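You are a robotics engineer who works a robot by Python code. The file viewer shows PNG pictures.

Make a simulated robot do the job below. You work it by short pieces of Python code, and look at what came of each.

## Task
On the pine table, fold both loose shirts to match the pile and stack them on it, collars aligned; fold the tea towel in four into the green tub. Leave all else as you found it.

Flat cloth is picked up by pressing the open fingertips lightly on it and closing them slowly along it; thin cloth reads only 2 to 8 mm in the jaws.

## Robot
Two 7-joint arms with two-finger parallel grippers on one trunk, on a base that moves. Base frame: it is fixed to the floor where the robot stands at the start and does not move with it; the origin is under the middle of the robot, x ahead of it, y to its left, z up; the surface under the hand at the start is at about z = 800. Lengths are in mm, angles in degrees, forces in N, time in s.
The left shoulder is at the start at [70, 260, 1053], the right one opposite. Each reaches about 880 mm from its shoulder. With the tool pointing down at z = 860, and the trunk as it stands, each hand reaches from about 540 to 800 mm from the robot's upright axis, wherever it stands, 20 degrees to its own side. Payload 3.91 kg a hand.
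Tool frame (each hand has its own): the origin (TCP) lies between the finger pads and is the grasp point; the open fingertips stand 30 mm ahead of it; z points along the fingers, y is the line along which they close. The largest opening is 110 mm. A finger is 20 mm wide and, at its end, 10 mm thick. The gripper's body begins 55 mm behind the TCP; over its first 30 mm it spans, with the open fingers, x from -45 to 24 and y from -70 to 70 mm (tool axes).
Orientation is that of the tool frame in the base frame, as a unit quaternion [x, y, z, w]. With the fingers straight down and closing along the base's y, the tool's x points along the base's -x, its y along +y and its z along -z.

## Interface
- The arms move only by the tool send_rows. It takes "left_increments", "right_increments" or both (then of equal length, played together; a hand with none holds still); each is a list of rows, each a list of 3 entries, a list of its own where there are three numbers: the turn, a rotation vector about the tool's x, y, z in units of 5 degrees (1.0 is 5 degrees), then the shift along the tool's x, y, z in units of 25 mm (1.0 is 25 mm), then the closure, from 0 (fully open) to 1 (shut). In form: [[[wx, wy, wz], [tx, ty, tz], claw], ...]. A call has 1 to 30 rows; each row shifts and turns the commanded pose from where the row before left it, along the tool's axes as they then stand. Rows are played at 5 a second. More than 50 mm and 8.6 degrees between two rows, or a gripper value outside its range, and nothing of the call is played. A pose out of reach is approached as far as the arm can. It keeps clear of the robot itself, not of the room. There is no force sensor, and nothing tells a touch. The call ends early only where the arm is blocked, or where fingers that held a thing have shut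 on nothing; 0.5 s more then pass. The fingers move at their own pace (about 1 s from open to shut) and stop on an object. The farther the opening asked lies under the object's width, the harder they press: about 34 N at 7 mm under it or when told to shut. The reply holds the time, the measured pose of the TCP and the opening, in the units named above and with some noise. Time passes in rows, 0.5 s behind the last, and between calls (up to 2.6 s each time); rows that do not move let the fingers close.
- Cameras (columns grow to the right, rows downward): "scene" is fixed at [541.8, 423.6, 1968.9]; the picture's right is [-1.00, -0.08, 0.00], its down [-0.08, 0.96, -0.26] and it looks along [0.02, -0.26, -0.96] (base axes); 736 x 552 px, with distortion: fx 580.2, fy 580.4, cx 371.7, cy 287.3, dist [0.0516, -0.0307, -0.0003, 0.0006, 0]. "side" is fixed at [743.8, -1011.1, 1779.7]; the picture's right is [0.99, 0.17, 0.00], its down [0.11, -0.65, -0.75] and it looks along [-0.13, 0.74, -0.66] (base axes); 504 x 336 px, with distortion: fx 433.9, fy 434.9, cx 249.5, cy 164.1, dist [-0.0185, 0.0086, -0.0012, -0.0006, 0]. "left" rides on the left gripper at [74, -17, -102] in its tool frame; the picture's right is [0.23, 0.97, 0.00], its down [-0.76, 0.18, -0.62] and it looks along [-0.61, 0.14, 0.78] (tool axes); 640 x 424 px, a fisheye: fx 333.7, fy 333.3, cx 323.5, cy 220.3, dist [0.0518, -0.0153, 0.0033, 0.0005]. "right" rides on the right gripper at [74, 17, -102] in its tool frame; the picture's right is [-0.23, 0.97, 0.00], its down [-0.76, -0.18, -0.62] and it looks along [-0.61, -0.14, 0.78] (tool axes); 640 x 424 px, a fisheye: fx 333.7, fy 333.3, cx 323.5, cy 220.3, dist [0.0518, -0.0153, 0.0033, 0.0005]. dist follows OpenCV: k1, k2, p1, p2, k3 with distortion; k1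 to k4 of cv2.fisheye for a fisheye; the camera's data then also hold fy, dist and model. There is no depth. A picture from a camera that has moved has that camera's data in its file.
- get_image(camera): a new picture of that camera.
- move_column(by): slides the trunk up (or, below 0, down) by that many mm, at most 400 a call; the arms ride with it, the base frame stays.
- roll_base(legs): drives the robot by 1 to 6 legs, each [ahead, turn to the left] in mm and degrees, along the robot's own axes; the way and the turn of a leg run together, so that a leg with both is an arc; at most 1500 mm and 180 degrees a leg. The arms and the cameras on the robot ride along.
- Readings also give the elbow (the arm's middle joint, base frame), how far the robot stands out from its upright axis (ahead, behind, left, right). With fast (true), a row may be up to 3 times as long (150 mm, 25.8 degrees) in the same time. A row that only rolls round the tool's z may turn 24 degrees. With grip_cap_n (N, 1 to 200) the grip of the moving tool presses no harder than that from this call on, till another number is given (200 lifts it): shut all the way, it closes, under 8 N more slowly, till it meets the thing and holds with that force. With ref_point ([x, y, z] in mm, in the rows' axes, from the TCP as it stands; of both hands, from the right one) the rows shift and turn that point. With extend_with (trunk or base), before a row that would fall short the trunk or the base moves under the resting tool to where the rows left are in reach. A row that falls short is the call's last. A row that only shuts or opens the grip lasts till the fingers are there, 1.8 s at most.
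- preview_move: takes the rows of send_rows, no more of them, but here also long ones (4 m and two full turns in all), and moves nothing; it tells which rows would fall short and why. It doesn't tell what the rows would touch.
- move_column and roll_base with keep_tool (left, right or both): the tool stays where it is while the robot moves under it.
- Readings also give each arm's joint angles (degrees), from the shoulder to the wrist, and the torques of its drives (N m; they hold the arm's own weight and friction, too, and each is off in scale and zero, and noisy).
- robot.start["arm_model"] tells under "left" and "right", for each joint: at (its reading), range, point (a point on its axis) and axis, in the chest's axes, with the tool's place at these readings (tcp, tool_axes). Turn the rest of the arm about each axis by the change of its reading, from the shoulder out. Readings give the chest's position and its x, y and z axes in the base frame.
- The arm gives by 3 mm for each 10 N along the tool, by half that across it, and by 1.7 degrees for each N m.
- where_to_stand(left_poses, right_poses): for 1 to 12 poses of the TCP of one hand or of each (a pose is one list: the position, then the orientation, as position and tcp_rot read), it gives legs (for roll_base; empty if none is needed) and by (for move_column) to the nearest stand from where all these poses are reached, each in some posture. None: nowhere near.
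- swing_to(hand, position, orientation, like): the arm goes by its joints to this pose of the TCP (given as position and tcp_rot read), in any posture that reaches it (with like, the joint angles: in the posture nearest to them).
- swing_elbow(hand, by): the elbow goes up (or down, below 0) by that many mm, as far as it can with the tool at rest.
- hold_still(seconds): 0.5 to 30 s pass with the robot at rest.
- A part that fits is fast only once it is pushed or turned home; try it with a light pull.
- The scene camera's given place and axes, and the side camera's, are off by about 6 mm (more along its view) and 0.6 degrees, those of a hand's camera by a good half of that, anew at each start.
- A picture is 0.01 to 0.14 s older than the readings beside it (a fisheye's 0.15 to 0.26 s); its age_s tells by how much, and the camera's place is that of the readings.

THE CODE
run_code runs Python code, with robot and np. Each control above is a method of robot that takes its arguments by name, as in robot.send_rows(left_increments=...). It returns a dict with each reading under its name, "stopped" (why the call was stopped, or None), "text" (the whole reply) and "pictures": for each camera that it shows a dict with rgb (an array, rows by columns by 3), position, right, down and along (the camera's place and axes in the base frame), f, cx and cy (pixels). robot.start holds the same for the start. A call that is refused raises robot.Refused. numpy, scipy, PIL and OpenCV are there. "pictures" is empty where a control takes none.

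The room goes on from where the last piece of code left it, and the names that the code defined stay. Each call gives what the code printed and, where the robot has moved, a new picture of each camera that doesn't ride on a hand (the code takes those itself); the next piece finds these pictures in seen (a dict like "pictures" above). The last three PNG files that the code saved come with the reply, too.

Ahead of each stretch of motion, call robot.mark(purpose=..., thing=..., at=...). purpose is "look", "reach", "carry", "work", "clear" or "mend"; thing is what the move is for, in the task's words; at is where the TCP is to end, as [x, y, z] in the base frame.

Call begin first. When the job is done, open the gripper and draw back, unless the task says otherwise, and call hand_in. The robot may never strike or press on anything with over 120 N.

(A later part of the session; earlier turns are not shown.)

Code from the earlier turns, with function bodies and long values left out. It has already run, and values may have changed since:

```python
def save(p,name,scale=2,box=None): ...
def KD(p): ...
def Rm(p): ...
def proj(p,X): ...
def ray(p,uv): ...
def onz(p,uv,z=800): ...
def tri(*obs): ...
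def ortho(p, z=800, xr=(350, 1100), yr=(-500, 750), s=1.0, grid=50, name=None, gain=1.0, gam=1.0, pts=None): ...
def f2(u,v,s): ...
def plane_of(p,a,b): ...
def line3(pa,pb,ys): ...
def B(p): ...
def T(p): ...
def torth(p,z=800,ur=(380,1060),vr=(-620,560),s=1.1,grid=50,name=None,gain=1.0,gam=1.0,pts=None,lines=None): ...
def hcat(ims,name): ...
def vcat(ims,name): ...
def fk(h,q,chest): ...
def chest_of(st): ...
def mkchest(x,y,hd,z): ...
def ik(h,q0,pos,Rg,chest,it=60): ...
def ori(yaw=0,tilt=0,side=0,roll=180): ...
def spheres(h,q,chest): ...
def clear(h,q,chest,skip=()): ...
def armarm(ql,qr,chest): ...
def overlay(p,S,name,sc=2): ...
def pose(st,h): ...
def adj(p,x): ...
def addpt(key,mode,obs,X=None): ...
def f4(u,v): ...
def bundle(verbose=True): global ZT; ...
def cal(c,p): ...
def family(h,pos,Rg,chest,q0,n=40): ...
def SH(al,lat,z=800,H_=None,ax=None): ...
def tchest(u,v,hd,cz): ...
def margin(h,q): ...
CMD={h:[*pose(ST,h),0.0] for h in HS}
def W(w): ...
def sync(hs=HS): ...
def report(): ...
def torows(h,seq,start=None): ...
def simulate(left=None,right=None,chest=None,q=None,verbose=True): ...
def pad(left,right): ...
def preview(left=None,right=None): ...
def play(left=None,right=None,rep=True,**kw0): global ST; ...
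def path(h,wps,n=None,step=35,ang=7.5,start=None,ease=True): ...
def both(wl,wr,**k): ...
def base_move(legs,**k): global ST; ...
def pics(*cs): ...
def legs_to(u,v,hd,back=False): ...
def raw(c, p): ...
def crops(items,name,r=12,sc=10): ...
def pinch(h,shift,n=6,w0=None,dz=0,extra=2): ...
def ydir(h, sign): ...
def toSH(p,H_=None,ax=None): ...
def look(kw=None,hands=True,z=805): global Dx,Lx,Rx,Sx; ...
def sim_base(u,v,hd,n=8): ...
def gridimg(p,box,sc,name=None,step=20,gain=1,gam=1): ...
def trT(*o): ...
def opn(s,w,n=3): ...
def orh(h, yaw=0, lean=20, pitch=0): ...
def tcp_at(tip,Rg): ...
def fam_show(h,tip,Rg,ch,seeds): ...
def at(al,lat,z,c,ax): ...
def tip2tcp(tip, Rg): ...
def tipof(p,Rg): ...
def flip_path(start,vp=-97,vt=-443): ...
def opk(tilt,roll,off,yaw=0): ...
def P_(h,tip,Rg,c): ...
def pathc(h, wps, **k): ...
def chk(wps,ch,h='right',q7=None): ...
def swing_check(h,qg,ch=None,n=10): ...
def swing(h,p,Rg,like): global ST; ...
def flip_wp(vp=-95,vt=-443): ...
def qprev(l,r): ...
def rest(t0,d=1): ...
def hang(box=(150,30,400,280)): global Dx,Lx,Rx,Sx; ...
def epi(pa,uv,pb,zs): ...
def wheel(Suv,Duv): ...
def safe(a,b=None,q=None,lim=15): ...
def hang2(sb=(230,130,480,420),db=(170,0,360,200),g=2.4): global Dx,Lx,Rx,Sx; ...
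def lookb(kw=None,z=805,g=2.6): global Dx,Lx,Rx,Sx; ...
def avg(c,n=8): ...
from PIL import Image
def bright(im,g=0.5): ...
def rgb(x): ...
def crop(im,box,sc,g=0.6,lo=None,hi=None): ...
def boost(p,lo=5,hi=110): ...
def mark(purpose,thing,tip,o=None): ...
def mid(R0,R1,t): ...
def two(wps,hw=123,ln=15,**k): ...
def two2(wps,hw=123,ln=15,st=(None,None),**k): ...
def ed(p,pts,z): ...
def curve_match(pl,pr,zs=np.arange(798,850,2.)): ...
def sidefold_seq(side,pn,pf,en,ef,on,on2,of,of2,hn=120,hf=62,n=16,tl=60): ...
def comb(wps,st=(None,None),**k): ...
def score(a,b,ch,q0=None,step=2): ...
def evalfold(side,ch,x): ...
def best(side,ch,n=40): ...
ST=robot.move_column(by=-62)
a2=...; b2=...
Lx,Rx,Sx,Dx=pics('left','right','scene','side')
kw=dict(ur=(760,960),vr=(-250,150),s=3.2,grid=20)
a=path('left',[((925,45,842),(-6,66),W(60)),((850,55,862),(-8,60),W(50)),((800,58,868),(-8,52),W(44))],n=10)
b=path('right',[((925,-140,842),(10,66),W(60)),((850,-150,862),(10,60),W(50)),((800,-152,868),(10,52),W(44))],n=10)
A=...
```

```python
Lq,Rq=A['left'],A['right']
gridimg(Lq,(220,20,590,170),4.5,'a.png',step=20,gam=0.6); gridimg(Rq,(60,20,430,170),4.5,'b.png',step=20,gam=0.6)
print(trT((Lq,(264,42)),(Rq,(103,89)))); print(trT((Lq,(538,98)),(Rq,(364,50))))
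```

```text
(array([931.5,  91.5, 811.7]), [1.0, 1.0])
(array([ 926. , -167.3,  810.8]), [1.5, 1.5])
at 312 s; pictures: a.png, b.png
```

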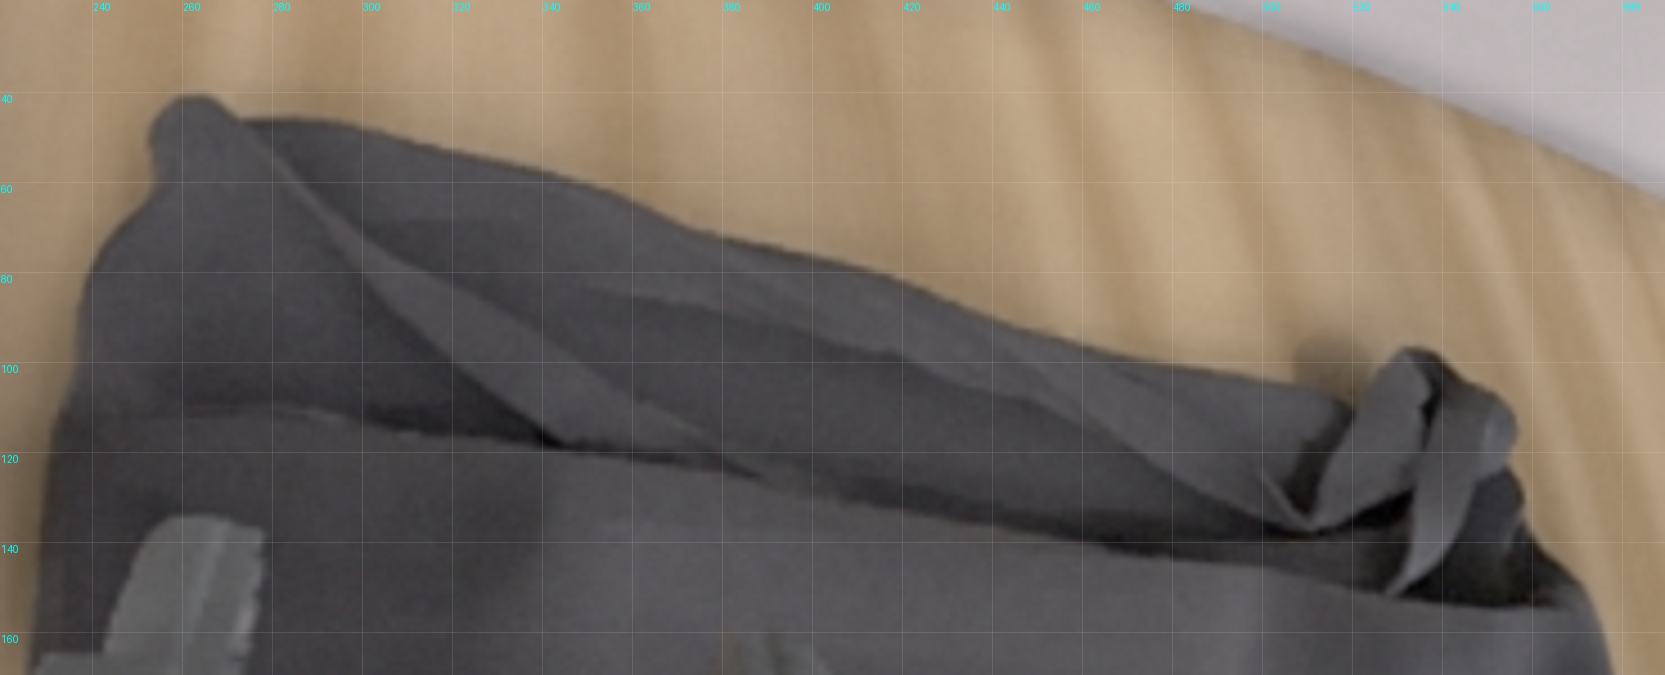

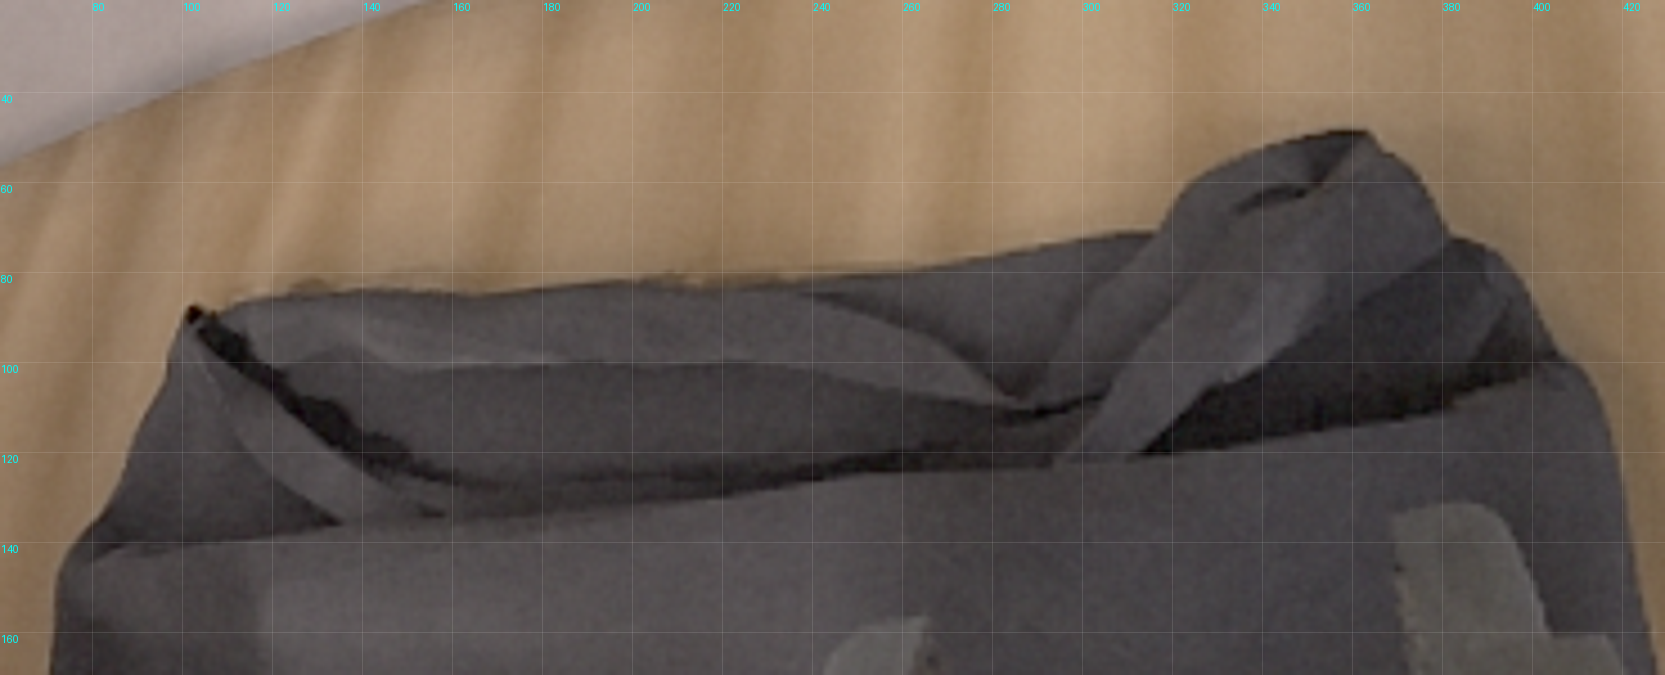

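```python
oL=(-6,57); oR=(12,57)
a=path('left',[((880,80,850),(-6,60),W(42)),((912,88,825),(-6,58),W(42)),((915,88,802),oL,W(42))],n=11)
b=path('right',[((878,-160,850),(11,60),W(44)),((909,-162,825),(12,58),W(44)),((912,-162,802),oR,W(44))],n=11)
mark('reach','black shirt',(915,88,802),oL)
if safe(a,b,lim=12):
    play(a,b)
    play(pinch('left',(0,0),n=6),pinch('right',(0,0),n=6))
    a=path('left',[((920,93,828),(-6,61),None),((936,101,832),(-6,63),None)],n=7); b=path('right',[((918,-170,828),(12,61),None),((936,-183,832),(12,63),None)],n=7)
    mark('work','black shirt',(936,101,832),(-6,63))
    if safe(a,b,lim=12): play(a,b)
Lx,Rx,Sx,Dx=pics('left','right','scene','side')
Image.fromarray(np.hstack([bright(Lx['rgb'],0.55),bright(Rx['rgb'],0.55)])).resize((1920,636),Image.LANCZOS).save('b.png')
```

```text
n 11 {'l.cloths': (39, 4), 'l.table': (22, 10), 'l.marg': (22, 7), 'r.shelf': (48, 6), 'r.cloths': (26, 3), 'r.table': (22, 10), 'r.marg': (25, 8)} {'left': array([  91.,   18., -125.,   60.,  -15.,  -20.,  -52.]), 'right': array([  89.,    3., -122.,   54.,  -23.,  -24.,  -46.])}
preview: every row is in reach
left tip [915.55  87.32 801.86] err [ 0.45 -0.63 -0.23] w 41.3 q [  90.   17. -125.   60.  -15.  -20.  -53.] {'shelf': 77, 'cloths': 63, 'tub': 408, 'wall': 124, 'table': 21, 'door': 219, 'handle': 183, 'pile': 382}
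right tip [ 911.91 -161.63  802.66] err [-0.15  0.14  0.57] w 43.9 q [  89.    3. -121.   54.  -22.  -25.  -48.] {'shelf': 68, 'cloths': 56, 'tub': 115, 'wall': 127, 'table': 23, 'door': 623, 'handle': 690, 'pile': 99}
base [  76.88 -139.75] 2.2 chest z 1104.2 aa 110 t 314.4 stopped None
left tip [915.02  87.53 801.97] err [-0.08 -0.29 -0.13] w 3.4 q [  90.   18. -125.   60.  -14.  -20.  -53.] {'shelf': 78, 'cloths': 64, 'tub': 409, 'wall': 125, 'table': 21, 'door': 217, 'handle': 181, 'pile': 383}
right tip [ 911.56 -161.54  802.45] err [-0.52  0.33  0.37] w 3.9 q [  88.    3. -121.   54.  -22.  -25.  -48.] {'shelf': 69, 'cloths': 57, 'tub': 116, 'wall': 128, 'table': 22, 'door': 623, 'handle': 690, 'pile': 99}
base [  76.88 -139.75] 2.2 chest z 1103.8 aa 111 t 327.0 stopped None
n 7 {'l.table': (27, 0), 'l.marg': (21, 5), 'r.cloths': (46, 2), 'r.table': (28, 0), 'r.marg': (24, 5)} {'left': array([  91.,   19., -126.,   58.,   -9.,  -21.,  -55.]), 'right': array([  90.,    6., -123.,   54.,  -16.,  -26.,  -50.])}
preview: every row is in reach
left tip [937.13  99.83 831.2 ] err [ 1.12 -0.95 -0.83] w 3.4 q [  89.   19. -121.   58.  -10.  -21.  -58.] {'shelf': 73, 'cloths': 60, 'tub': 418, 'wall': 105, 'table': 42, 'door': 207, 'handle': 170, 'pile': 400}
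right tip [ 935.42 -182.16  830.96] err [-0.45  0.78 -0.93] w 3.9 q [  90.    6. -123.   54.  -16.  -26.  -50.] {'shelf': 60, 'cloths': 49, 'tub': 97, 'wall': 106, 'table': 43, 'door': 644, 'handle': 716, 'pile': 86}
base [  76.88 -139.75] 2.2 chest z 1105.3 aa 144 t 328.9 stopped None
at 329 s; pictures: scene, side, b.png
```

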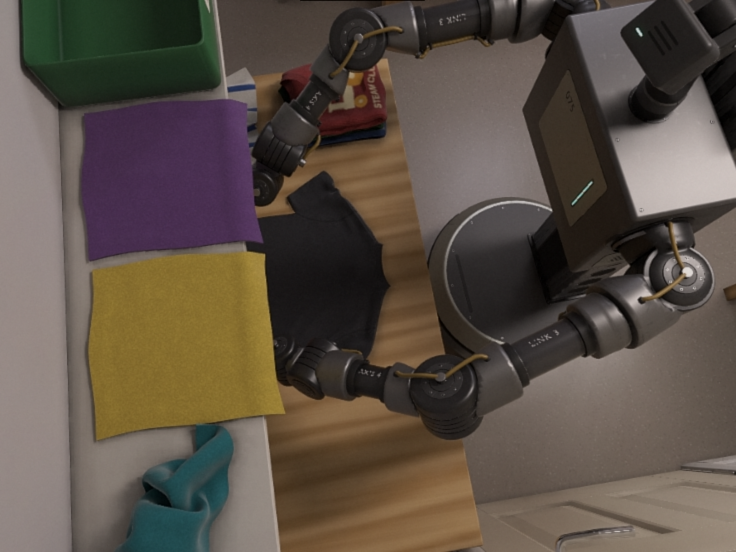

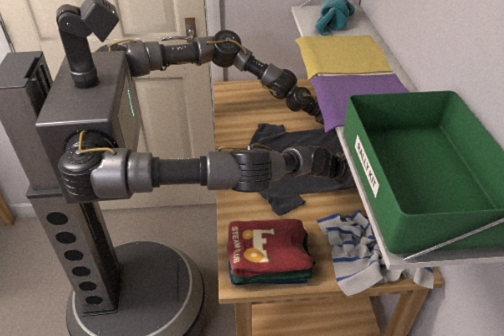

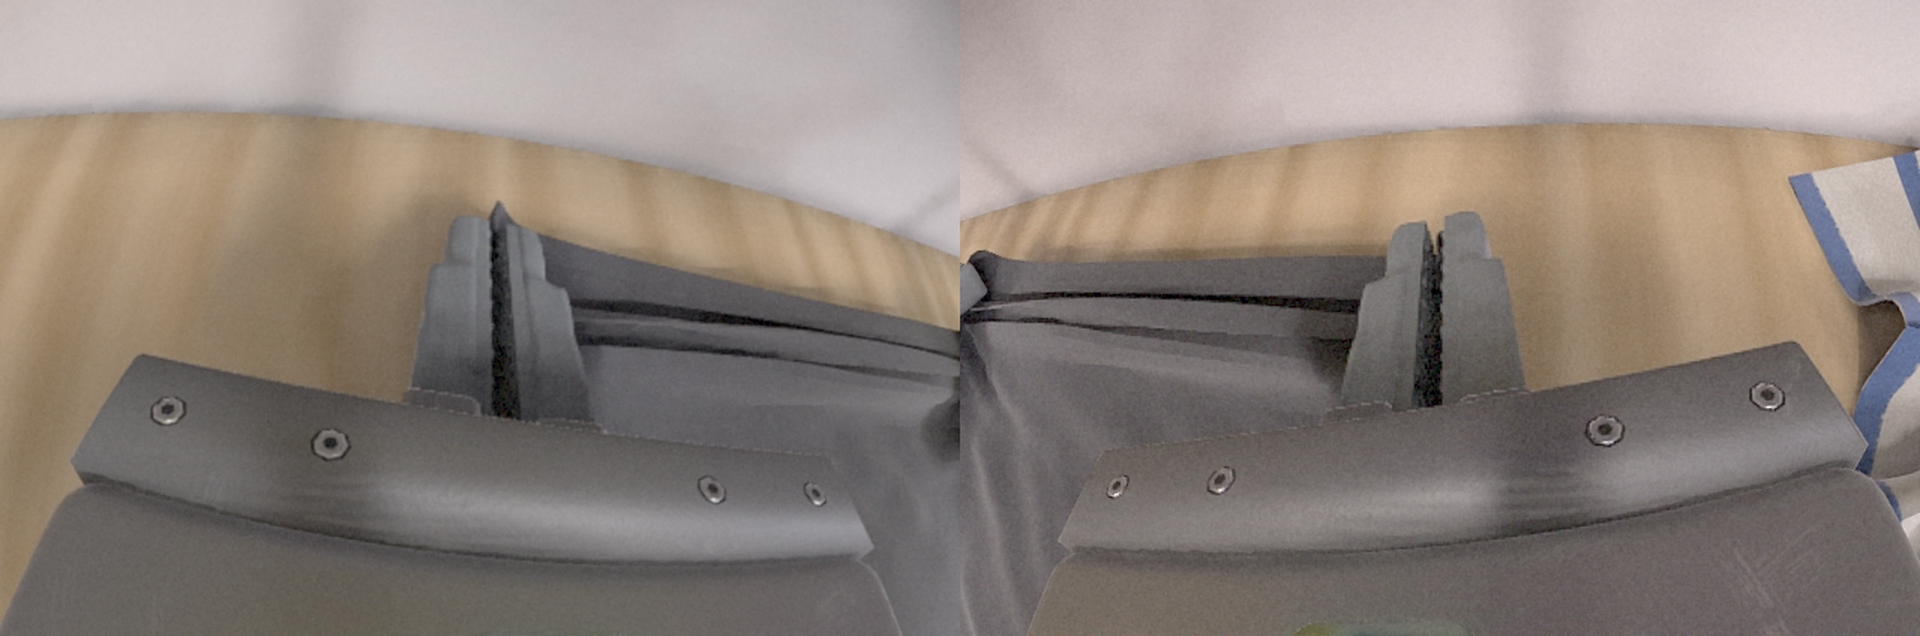

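```python
a=path('left',[((942,100,808),(-6,60),None)],n=4); b=path('right',[((942,-182,808),(12,60),None)],n=4)
a+=opn(a[-1],36,n=3); b+=opn(b[-1],36,n=3); a+=[a[-1]]*2; b+=[b[-1]]*2
a2=path('left',[((938,100,842),(-6,67),W(36)),((860,85,862),(-8,61),W(30)),((800,70,868),(-8,52),W(24))],n=10,start=a[-1])
b2=path('right',[((938,-182,842),(12,67),W(36)),((860,-172,862),(10,61),W(30)),((800,-165,868),(10,52),W(24))],n=10,start=b[-1])
mark('clear','black shirt',(800,70,868),(-8,52))
if safe(a+a2,b+b2,lim=12):
    play(a+a2,b+b2)
    A={c_:avg(c_,4) for c_ in ['left','right','scene']}
    Image.fromarray(np.hstack([bright(A['left']['rgb'],0.55),bright(A['right']['rgb'],0.55)])).resize((1920,636),Image.LANCZOS).save('c.png')
    kw=dict(ur=(780,1000),vr=(-250,150),s=3.0,grid=20)
    hcat([torth(boost(A['left'],5,110),z=808,name='a.png',**kw) or Image.open('a.png')],'a.png') if False else torth(boost(A['left'],5,110),z=808,name='a.png',**kw)
    torth(boost(A['scene'],5,90),z=804,name='b.png',ur=(430,820),vr=(-380,240),s=1.8,grid=50)
```

```text
n 19 {'l.cloths': (49, 13), 'l.table': (23, 3), 'l.marg': (25, 9), 'r.cloths': (32, 13), 'r.table': (23, 3), 'r.marg': (23, 10)} {'left': array([ 101.,   29., -117.,   95.,  -35.,  -33.,  -43.]), 'right': array([  98.,   12., -109.,   87.,  -50.,  -39.,  -29.])}
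preview: every row is in reach
left tip [800.97  69.94 867.5 ] err [ 0.9  -0.05 -0.55] w 24.2 q [ 102.   29. -118.   95.  -34.  -33.  -43.] {'shelf': 53, 'cloths': 50, 'tub': 373, 'wall': 237, 'table': 95, 'door': 149, 'handle': 136, 'pile': 353}
right tip [ 799.93 -164.95  866.96] err [-0.09 -0.01 -1.05] w 25.0 q [  99.   11. -111.   88.  -49.  -38.  -28.] {'shelf': 53, 'cloths': 45, 'tub': 117, 'wall': 237, 'table': 95, 'door': 623, 'handle': 639, 'pile': 101}
base [  76.88 -139.75] 2.2 chest z 1103.4 aa 94 t 333.6 stopped None
at 334 s; pictures: scene, side, c.png, a.png, b.png
```

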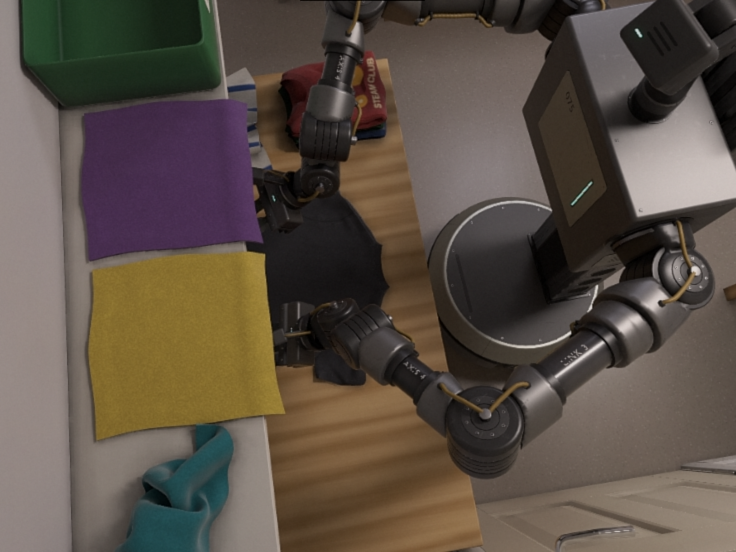

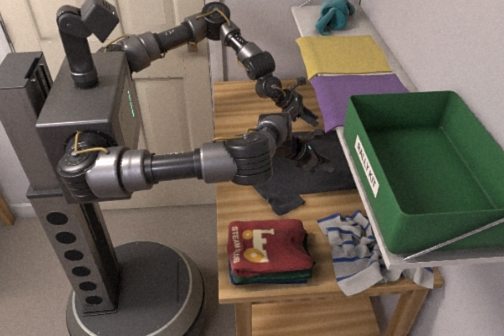

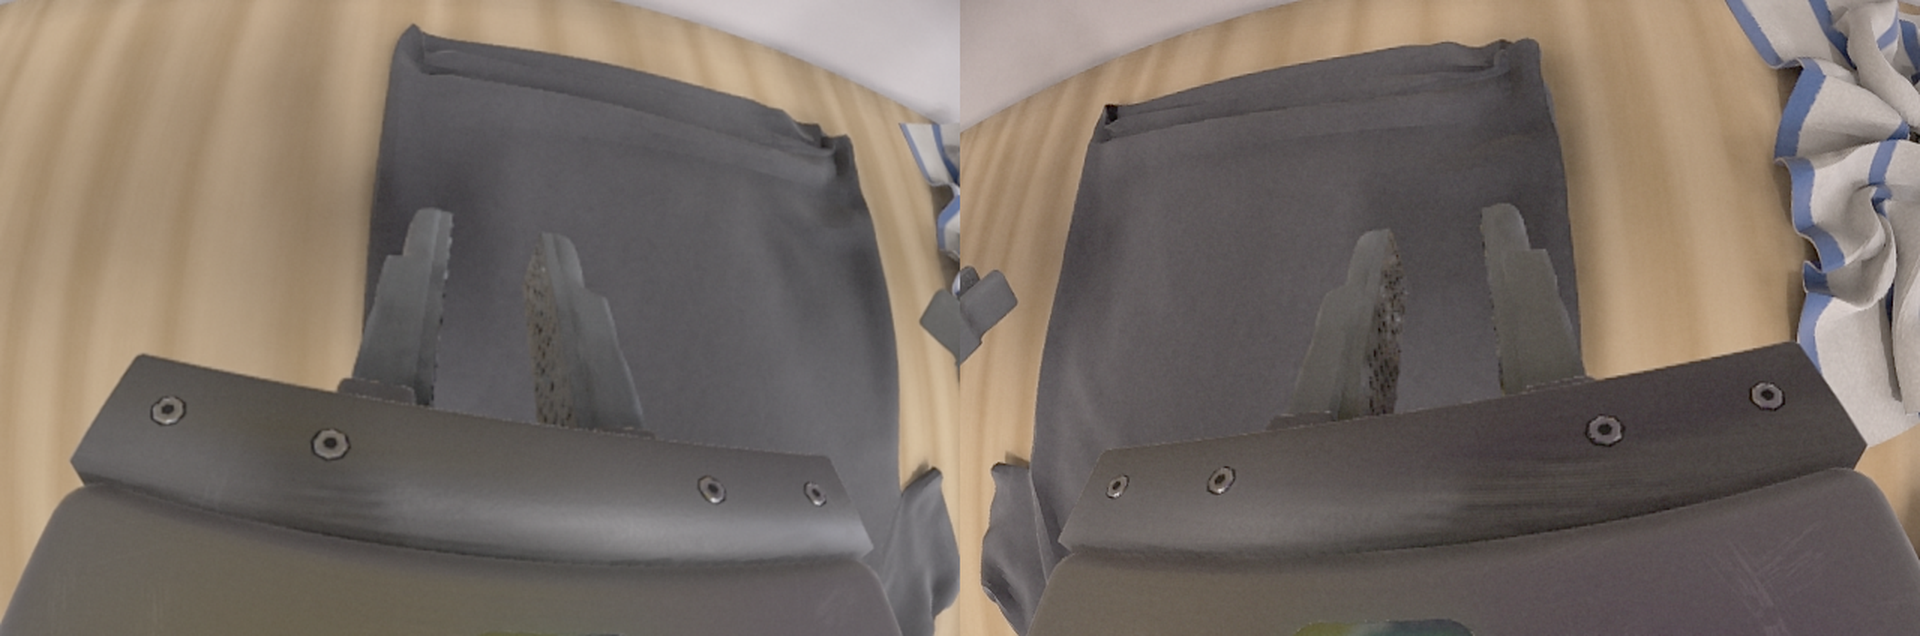

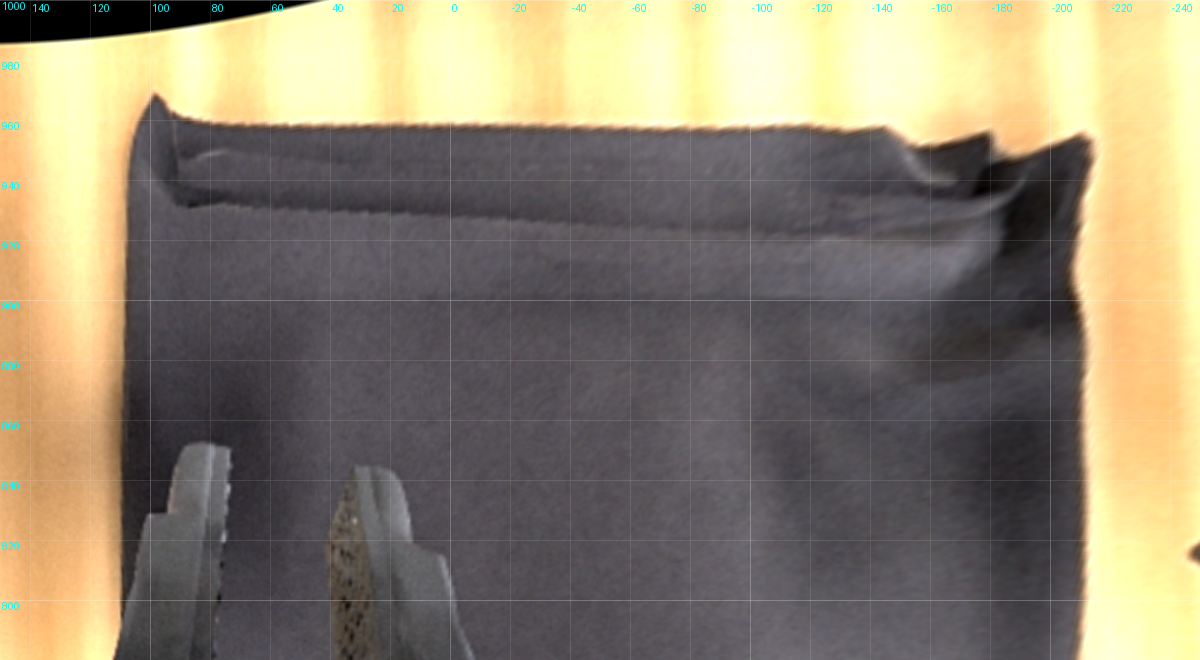

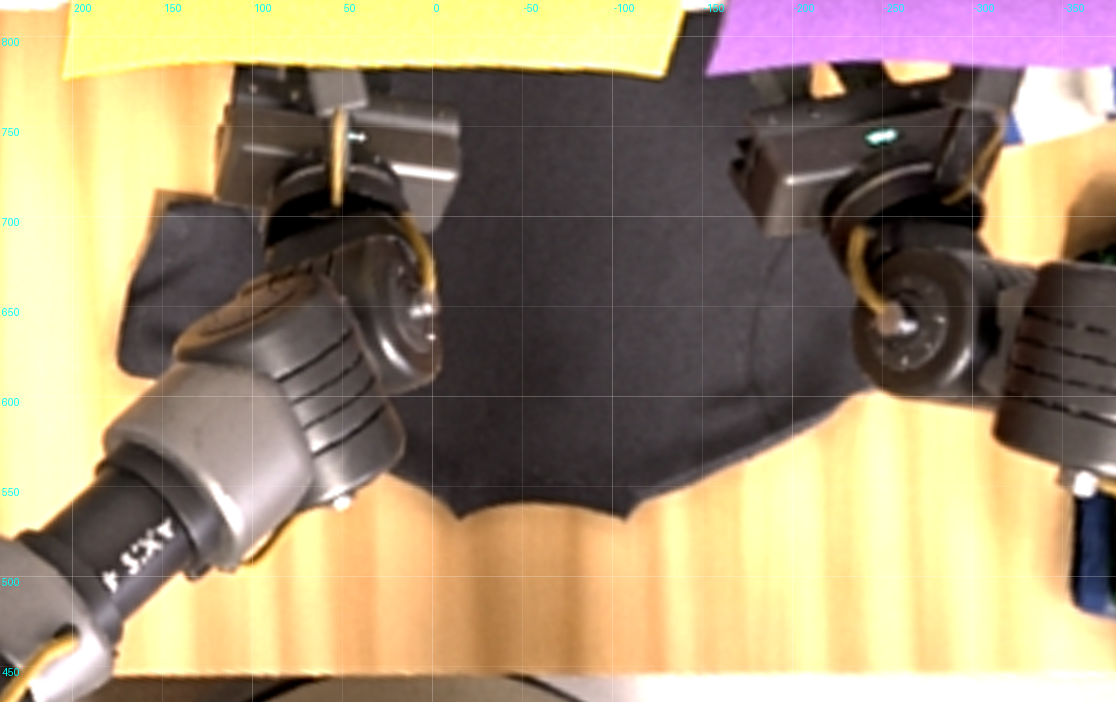

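```python
oL=(-8,22); oR=(8,22)
a=path('left',[((700,68,875),(-8,45),None),((615,66,845),(-8,28),None),((603,66,800.5),oL,None)],n=13)
b=path('right',[((700,-175,875),(10,45),None),((615,-186,845),(8,28),None),((603,-188,800.5),oR,None)],n=13)
a,b=pad(a,b); a+=[a[-1]]; b+=[b[-1]]
a2=path('left',[((511,80,800.5),(-8,14),None)],n=9,start=a[-1]); b2=path('right',[((511,-174,800.5),(8,14),None)],n=9,start=b[-1])
a2+=[a2[-1]]; b2+=[b2[-1]]
print(safe(a+a2,b+b2,lim=12))
```

```text
n 24 {'l.cloths': (42, 2), 'l.marg': (13, 22), 'r.cloths': (42, 2), 'r.marg': (5, 22)} {'left': array([ 108.,   29., -119.,  131.,  -64.,  -15.,   -2.]), 'right': array([  99.,    6., -104.,  121.,  -79.,  -12.,   18.])}
preview: every row is in reach
True
at 334 s; pictures: scene, side
```

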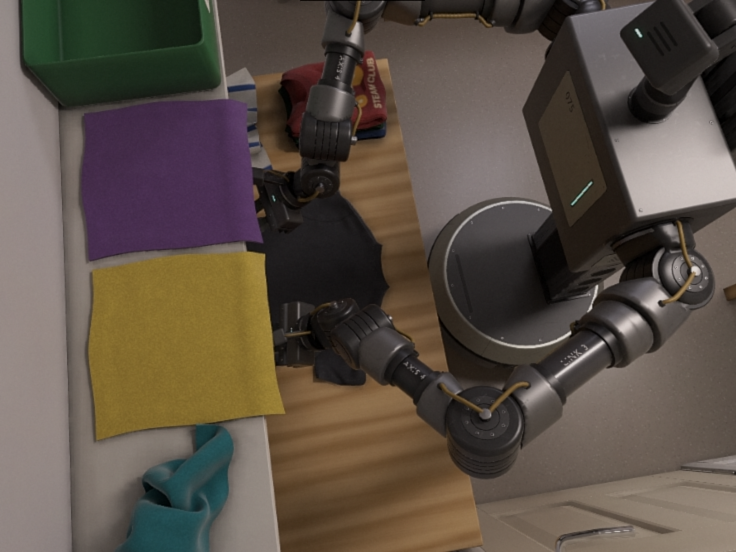

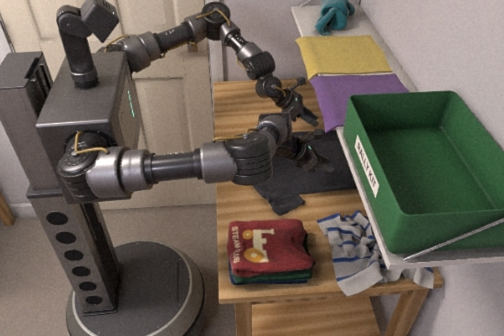

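```python
a2=path('left',[((511,80,800.5),(-8,18),None)],n=9,start=a[-1]); b2=path('right',[((511,-174,800.5),(14,16),None)],n=9,start=b[-1])
a2+=[a2[-1]]; b2+=[b2[-1]]
a3=path('left',[((512,80,825),(-8,18),None),((545,75,870),(-12,28),W(36))],n=6,start=a2[-1]); b3=path('right',[((512,-174,825),(14,16),None),((520,-195,870),(14,16),W(36))],n=6,start=b2[-1])
mark('work','black shirt',(511,80,800),(-8,18))
if safe(a+a2+a3,b+b2+b3,lim=12):
    play(a+a2+a3,b+b2+b3)
    A={c_:avg(c_,4) for c_ in ['left','right','scene']}
    Image.fromarray(np.hstack([bright(A['left']['rgb'],0.55),bright(A['right']['rgb'],0.55)])).resize((1920,636),Image.LANCZOS).save('c.png')
    torth(boost(A['scene'],5,90),z=804,name='b.png',ur=(400,820),vr=(-380,240),s=1.8,grid=50)
    torth(boost(A['right'],5,110),z=804,name='a.png',ur=(450,720),vr=(-380,-100),s=3.2,grid=20)
```

```text
n 30 {'l.cloths': (42, 2), 'l.marg': (6, 27), 'r.cloths': (42, 2), 'r.marg': (5, 26)} {'left': array([ 116.,   32., -116.,  137.,  -65.,  -22.,   -3.]), 'right': array([107.,  12., -99., 126., -79.,  -5.,  12.])}
preview: every row is in reach
left tip [546.16  74.45 869.43] err [ 1.09 -0.52 -0.58] w 36.4 q [ 116.   32. -116.  137.  -65.  -22.   -3.] {'shelf': 183, 'cloths': 153, 'tub': 442, 'wall': 446, 'table': 125, 'door': 133, 'handle': 166, 'pile': 362}
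right tip [ 520.15 -195.49  869.41] err [ 0.15 -0.58 -0.59] w 36.9 q [ 113.   11. -106.  126.  -70.   -4.   13.] {'shelf': 178, 'cloths': 149, 'tub': 174, 'wall': 439, 'table': 133, 'door': 646, 'handle': 589, 'pile': 100}
base [  76.88 -139.75] 2.2 chest z 1102.4 aa 122 t 340.3 stopped None
at 340 s; pictures: scene, side, c.png, b.png, a.png
```

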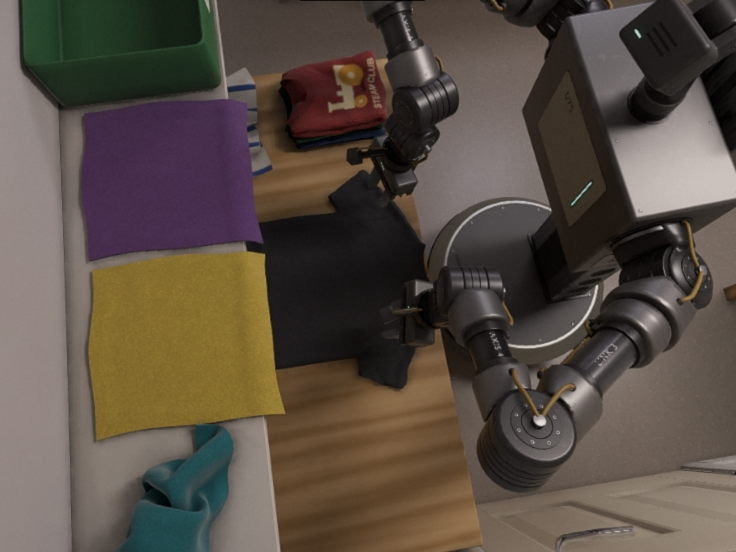

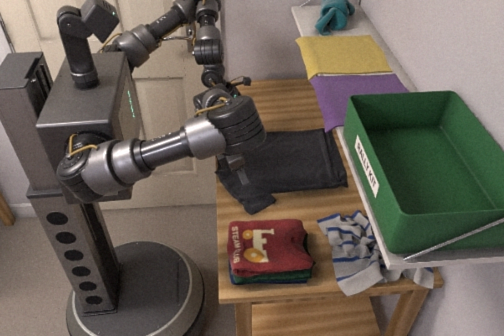

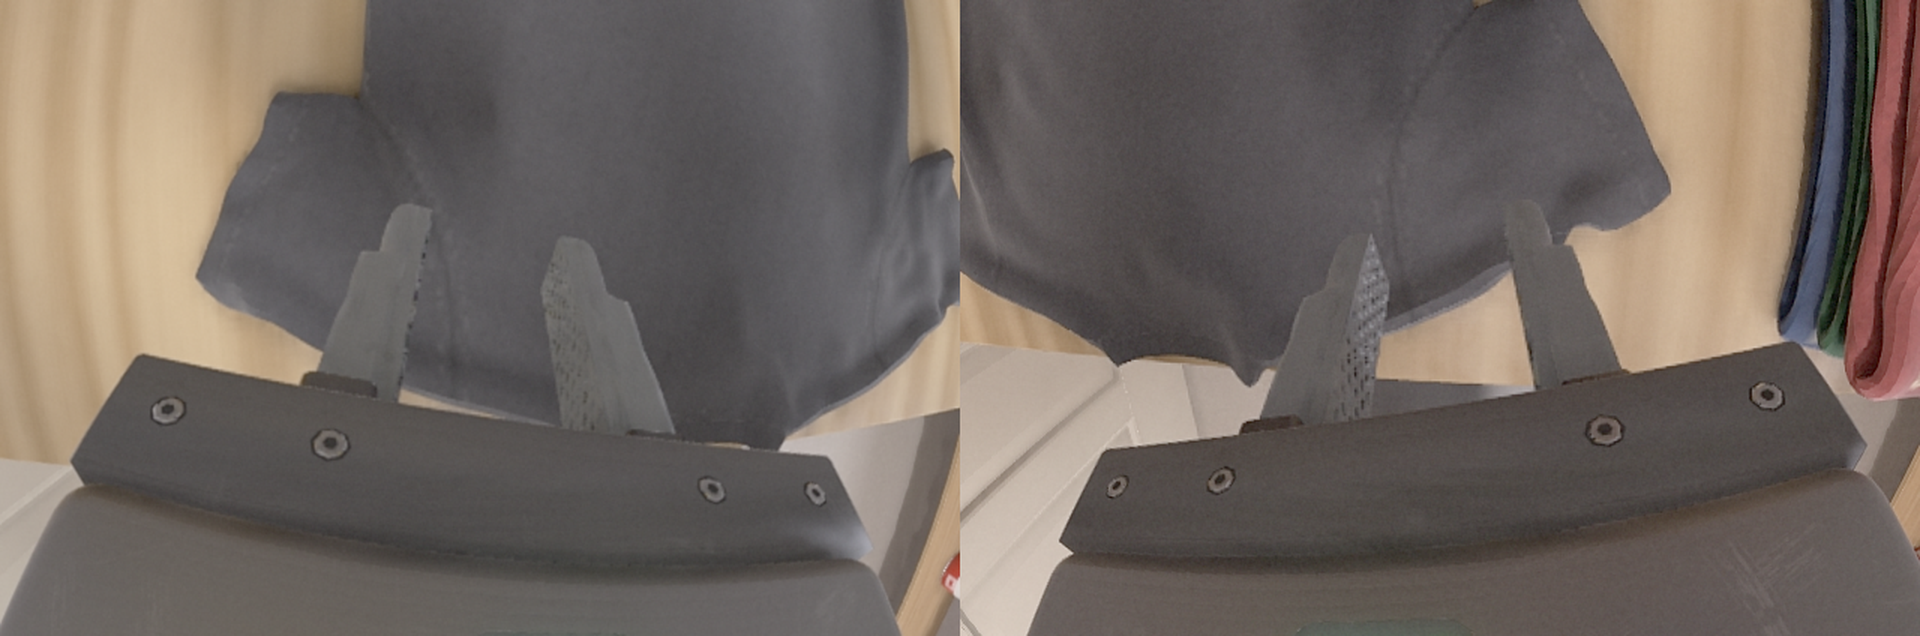

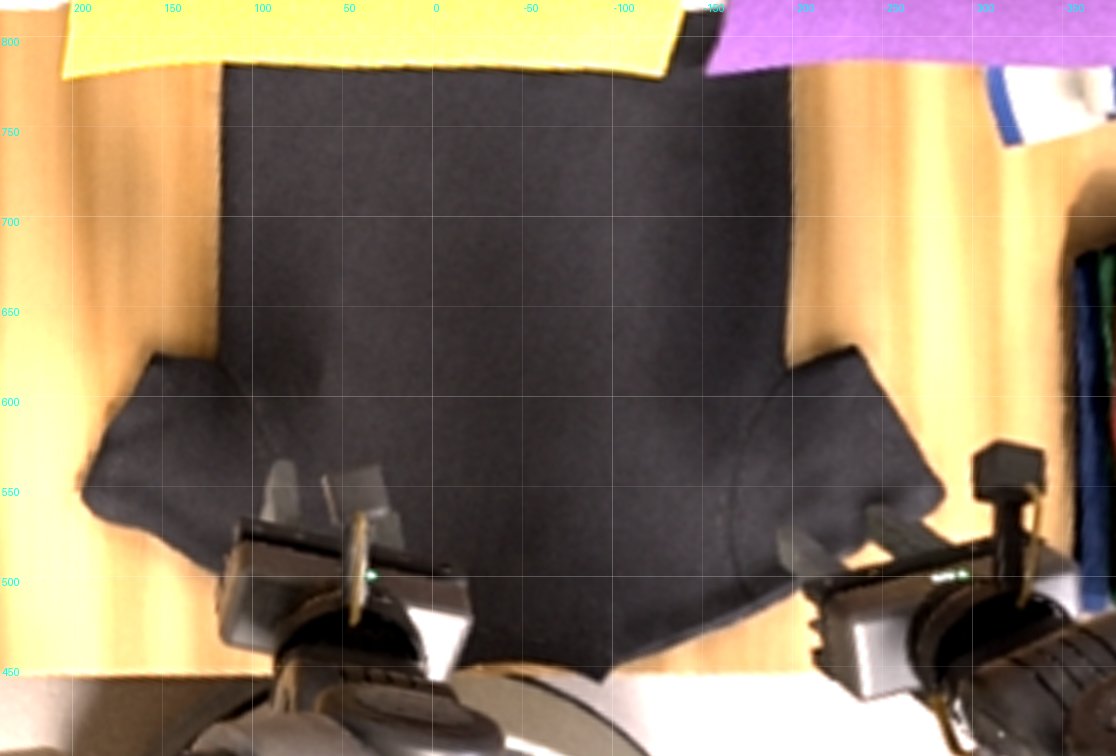

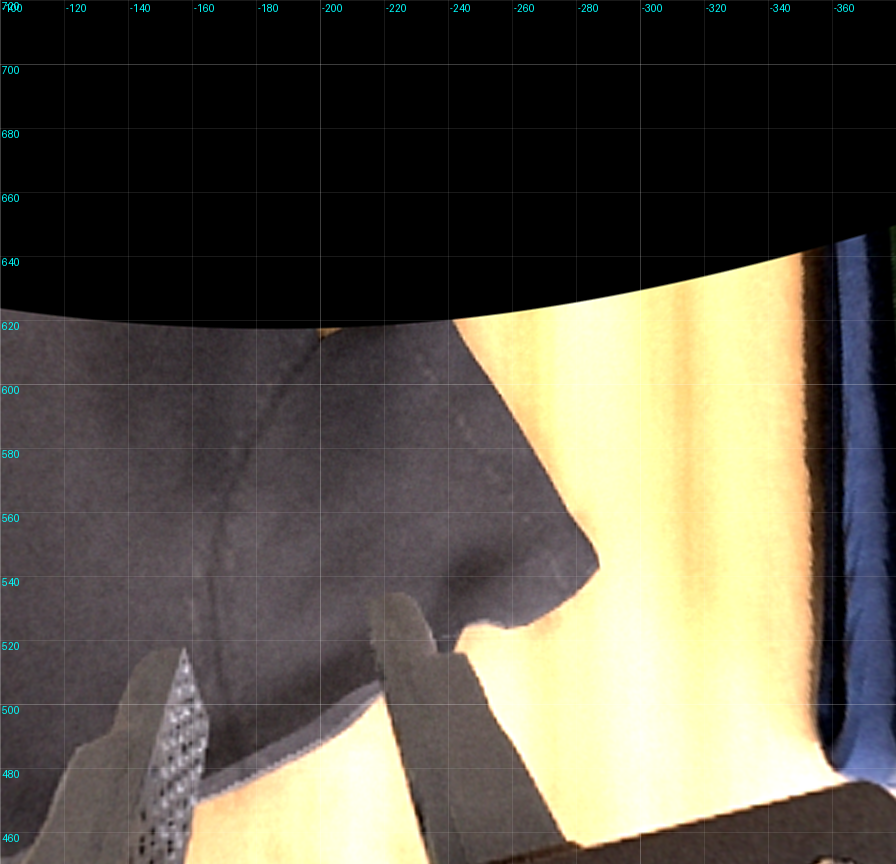

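```python
c=-41.5
def rfold(yf0,yf1,tf,tl,sf,yn0,tn0,yn1,tn1,sn):
    return sidefold_seq(-1,(560,-234),(842,-162),(560,-45),(842,-116),(yn0,tn0,0),(yn1,tn1,sn),(yf0,tf,0),(yf1,tf,sf),hn=95,hf=36,tl=tl)
ch=chest_of(ST)
for x in [(-20,-20,48,54,-25,8,12,15,25,0),(-20,-25,48,54,-25,8,12,25,30,0),(-20,-25,48,54,-20,8,12,25,35,10),(-25,-30,48,54,-25,8,12,30,35,0),(-15,-20,48,54,-25,8,12,35,40,-10)]:
    a,b=rfold(*x); w=score(a,b,ch); print(x,{k:round(v) for k,v in w.items() if v<45})
torth(boost(avg('side'),10,150),z=806,name='a.png',ur=(700,920),vr=(-260,180),s=2.4,grid=20)
```

```text
(-20, -20, 48, 54, -25, 8, 12, 15, 25, 0) {'l.cloths': 37, 'l.table': 42, 'r.pile': 35, 'r.marg': 28}
(-20, -25, 48, 54, -25, 8, 12, 25, 30, 0) {'l.cloths': 37, 'l.table': 42, 'r.pile': 35, 'r.marg': 33}
(-20, -25, 48, 54, -20, 8, 12, 25, 35, 10) {'l.cloths': 36, 'r.pile': 35, 'r.marg': 38}
(-25, -30, 48, 54, -25, 8, 12, 30, 35, 0) {'l.cloths': 36, 'l.table': 42, 'r.pile': 35, 'r.marg': 34}
(-15, -20, 48, 54, -25, 8, 12, 35, 40, -10) {'l.cloths': 37, 'l.table': 42, 'l.marg': 44, 'r.pile': 35, 'r.marg': 25}
at 340 s; pictures: a.png
```

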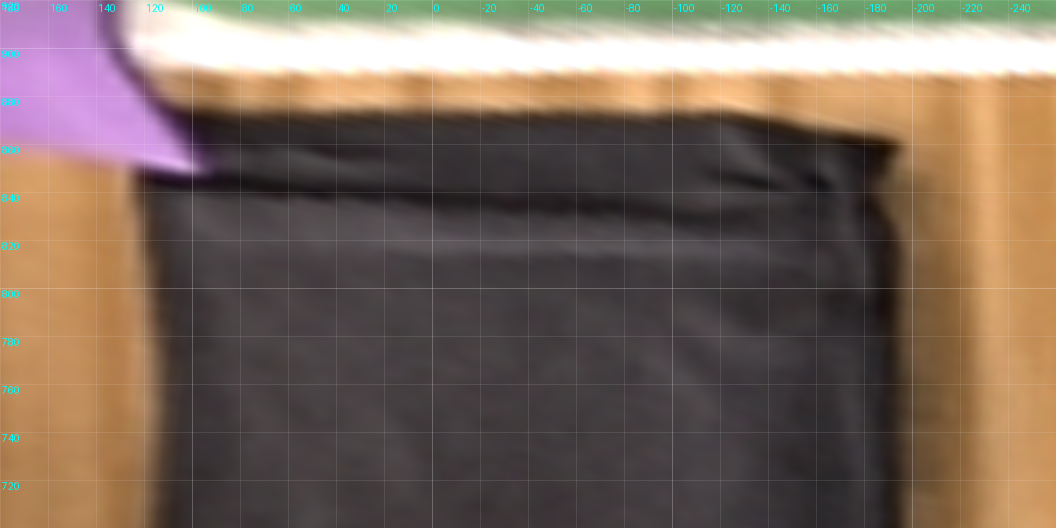

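```python
oF=(-16,48); oN=(8,12)
a=path('left',[((660,-30,875),(-16,42),W(38)),((790,-150,858),(-16,50),W(38)),((835,-173,826),oF,W(38)),((838,-174,800),oF,W(38))],n=16)
b=path('right',[((555,-246,845),oN,W(38)),((560,-250,800),oN,W(38))],n=10)
b=[tuple(CMD['right'])]*6+b
a,b=pad(a,b); a+=[a[-1]]; b+=[b[-1]]
mark('reach','black shirt',(838,-174,800),oF)
if safe(a,b,lim=12): play(a,b)
Lx,Rx,Sx,Dx=pics('left','right','scene','side')
Image.fromarray(np.hstack([bright(Lx['rgb'],0.55),bright(Rx['rgb'],0.55)])).resize((1920,636),Image.LANCZOS).save('b.png')
```

```text
n 17 {'l.cloths': (28, 13), 'l.table': (33, 15), 'l.marg': (9, 0), 'r.pile': (20, 15), 'r.marg': (13, 0)} {'left': array([  91.,   -7., -117.,   57.,  -35.,  -21.,  -44.]), 'right': array([ 104.,   18., -113.,  118.,  -68.,   -8.,    2.])}
preview: every row is in reach
left tip [ 838.7  -174.66  802.64] err [ 0.44 -0.67  2.49] w 36.4 q [  91.   -7. -116.   56.  -35.  -22.  -44.] {'shelf': 68, 'cloths': 45, 'tub': 200, 'wall': 196, 'table': 35, 'door': 342, 'handle': 294, 'pile': 123}
right tip [ 559.21 -250.23  802.07] err [-0.81 -0.24  2.08] w 36.9 q [ 104.   18. -113.  118.  -68.   -8.    2.] {'shelf': 167, 'cloths': 144, 'tub': 165, 'wall': 390, 'table': 68, 'door': 696, 'handle': 650, 'pile': 21}
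base [  76.88 -139.75] 2.2 chest z 1103.7 aa 63 t 343.9 stopped None
at 344 s; pictures: scene, side, b.png
```

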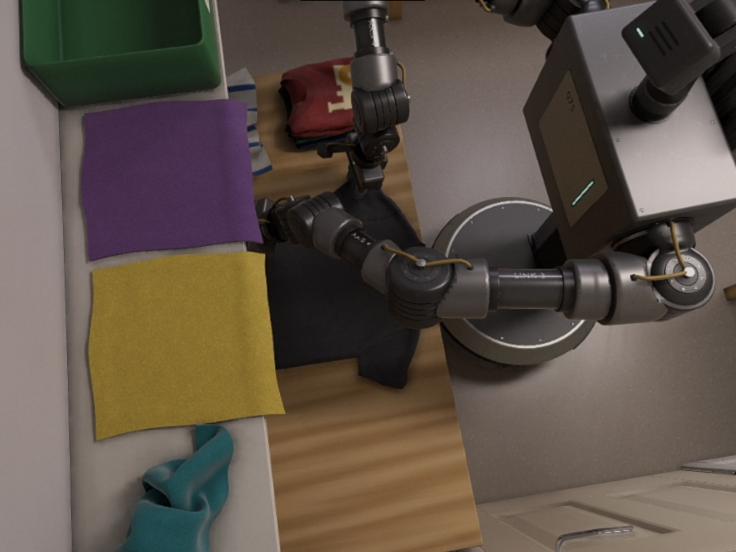

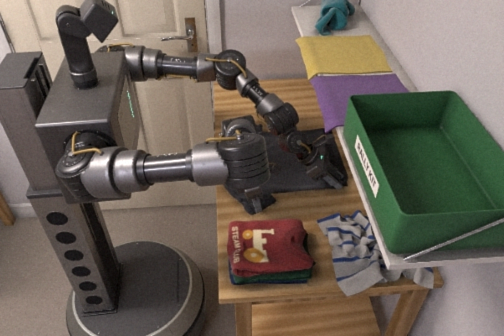

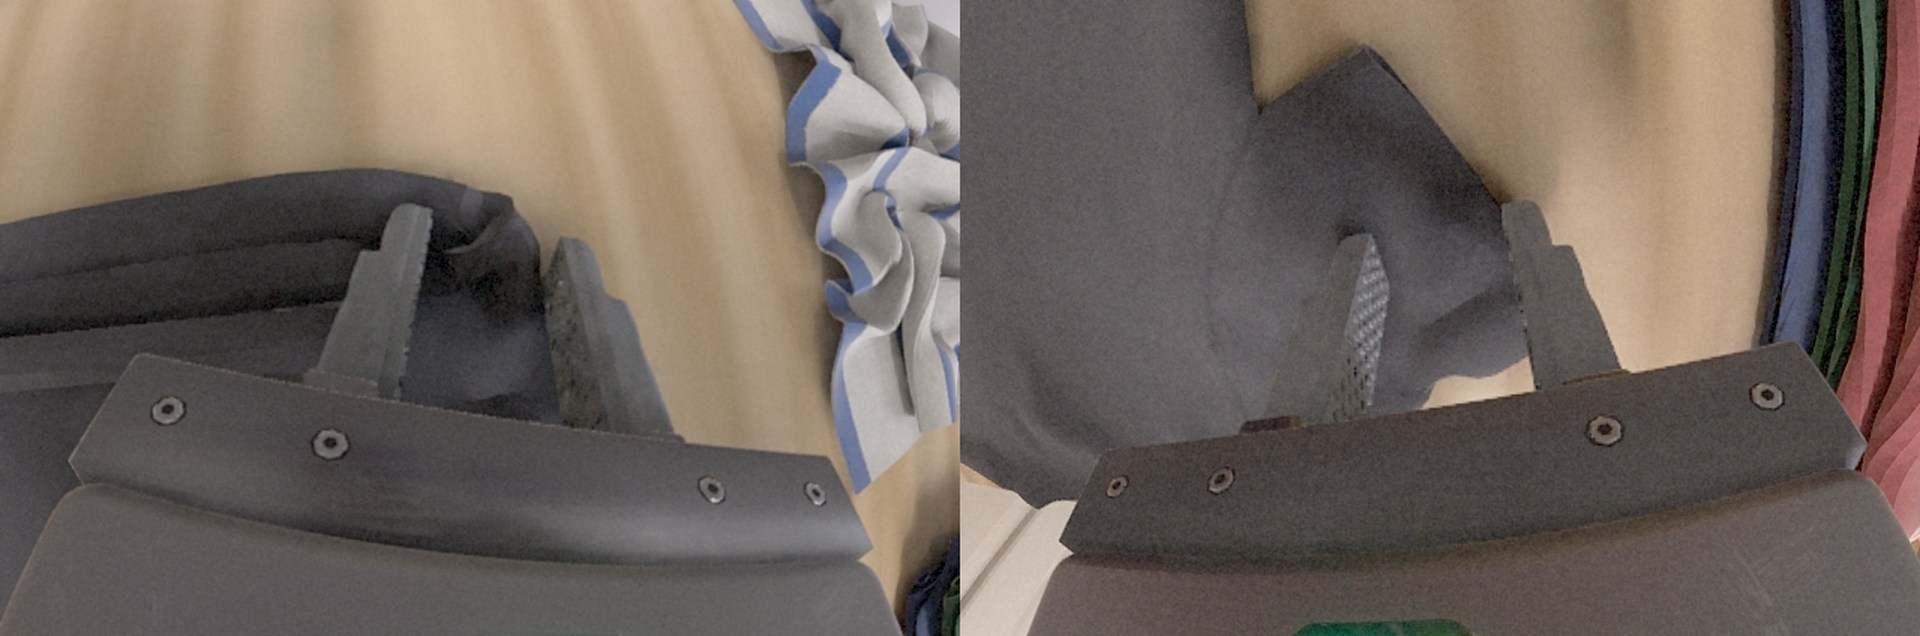

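```python
mark('work','black shirt',(842,-112,813),(-20,48,-28))
play(pinch('left',ydir('left',1)*16,n=6),pinch('right',ydir('right',1)*16,n=6))
print(ST['left_gripper_width'],ST['right_gripper_width'])
fl=[((842,-152,822),(-16,50,0),1),((842,-134,841),(-17,52,-8),1),((842,-112,845),(-18,52,-16),1),((842,-102,834),(-19,50,-24),1),((842,-111,814),(-20,48,-28),1)]
fr=[((558,-222,838),(8,13,0),1),((558,-178,876),(10,16,0),1),((558,-120,888),(12,20,0),1),((558,-68,864),(14,23,0),1),((558,-44,822),(15,25,0),1)]
a,b=both(fl,fr,step=20)
if min(ST['left_gripper_width'],ST['right_gripper_width'])>1.5 and safe(a,b,lim=12): play(a,b)
Lx,Rx,Sx,Dx=pics('left','right','scene','side')
Image.fromarray(np.hstack([bright(Lx['rgb'],0.55),bright(Rx['rgb'],0.55)])).resize((1920,636),Image.LANCZOS).save('b.png')
torth(boost(avg('scene',4),5,90),z=806,name='a.png',ur=(400,820),vr=(-300,240),s=1.8,grid=50)
torth(boost(avg('side',4),10,150),z=806,name='c.png',ur=(400,920),vr=(-300,240),s=1.6,grid=50)
```

```text
left tip [ 842.34 -160.57  802.64] err [-0.12 -1.86  2.59] w 3.4 q [  91.   -5. -116.   58.  -34.  -21.  -45.] {'shelf': 65, 'cloths': 42, 'tub': 209, 'wall': 193, 'table': 35, 'door': 342, 'handle': 292, 'pile': 138}
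right tip [ 557.38 -235.34  802.08] err [-0.42 -1.1   2.08] w 3.6 q [ 104.   16. -112.  117.  -68.   -8.    3.] {'shelf': 164, 'cloths': 146, 'tub': 161, 'wall': 392, 'table': 67, 'door': 681, 'handle': 635, 'pile': 34}
base [  76.88 -139.75] 2.2 chest z 1103.4 aa 66 t 345.8 stopped None
3.4 3.6
n 16 {'l.cloths': (29, 5), 'l.table': (15, 15), 'l.marg': (19, 0), 'r.pile': (41, 0), 'r.marg': (11, 15)} {'left': array([  87.,   13., -110.,   64.,  -17.,   -2.,  -45.]), 'right': array([ 106.,  -12., -110.,  101.,  -68.,  -13.,   10.])}
preview: every row is in reach
left tip [ 842.98 -111.69  813.53] err [ 0.95 -0.82 -0.39] w 3.4 q [  88.   13. -111.   64.  -16.   -2.  -44.] {'shelf': 71, 'cloths': 54, 'tub': 285, 'wall': 177, 'table': 16, 'door': 250, 'handle': 213, 'pile': 227}
right tip [557.61 -44.4  822.07] err [-0.24 -0.5   0.08] w 3.6 q [ 106.  -12. -110.  102.  -68.  -13.   10.] {'shelf': 182, 'cloths': 153, 'tub': 181, 'wall': 425, 'table': 80, 'door': 501, 'handle': 453, 'pile': 216}
base [  76.88 -139.75] 2.2 chest z 1102.9 aa 55 t 349.4 stopped None
at 350 s; pictures: scene, side, b.png, a.png, c.png
```

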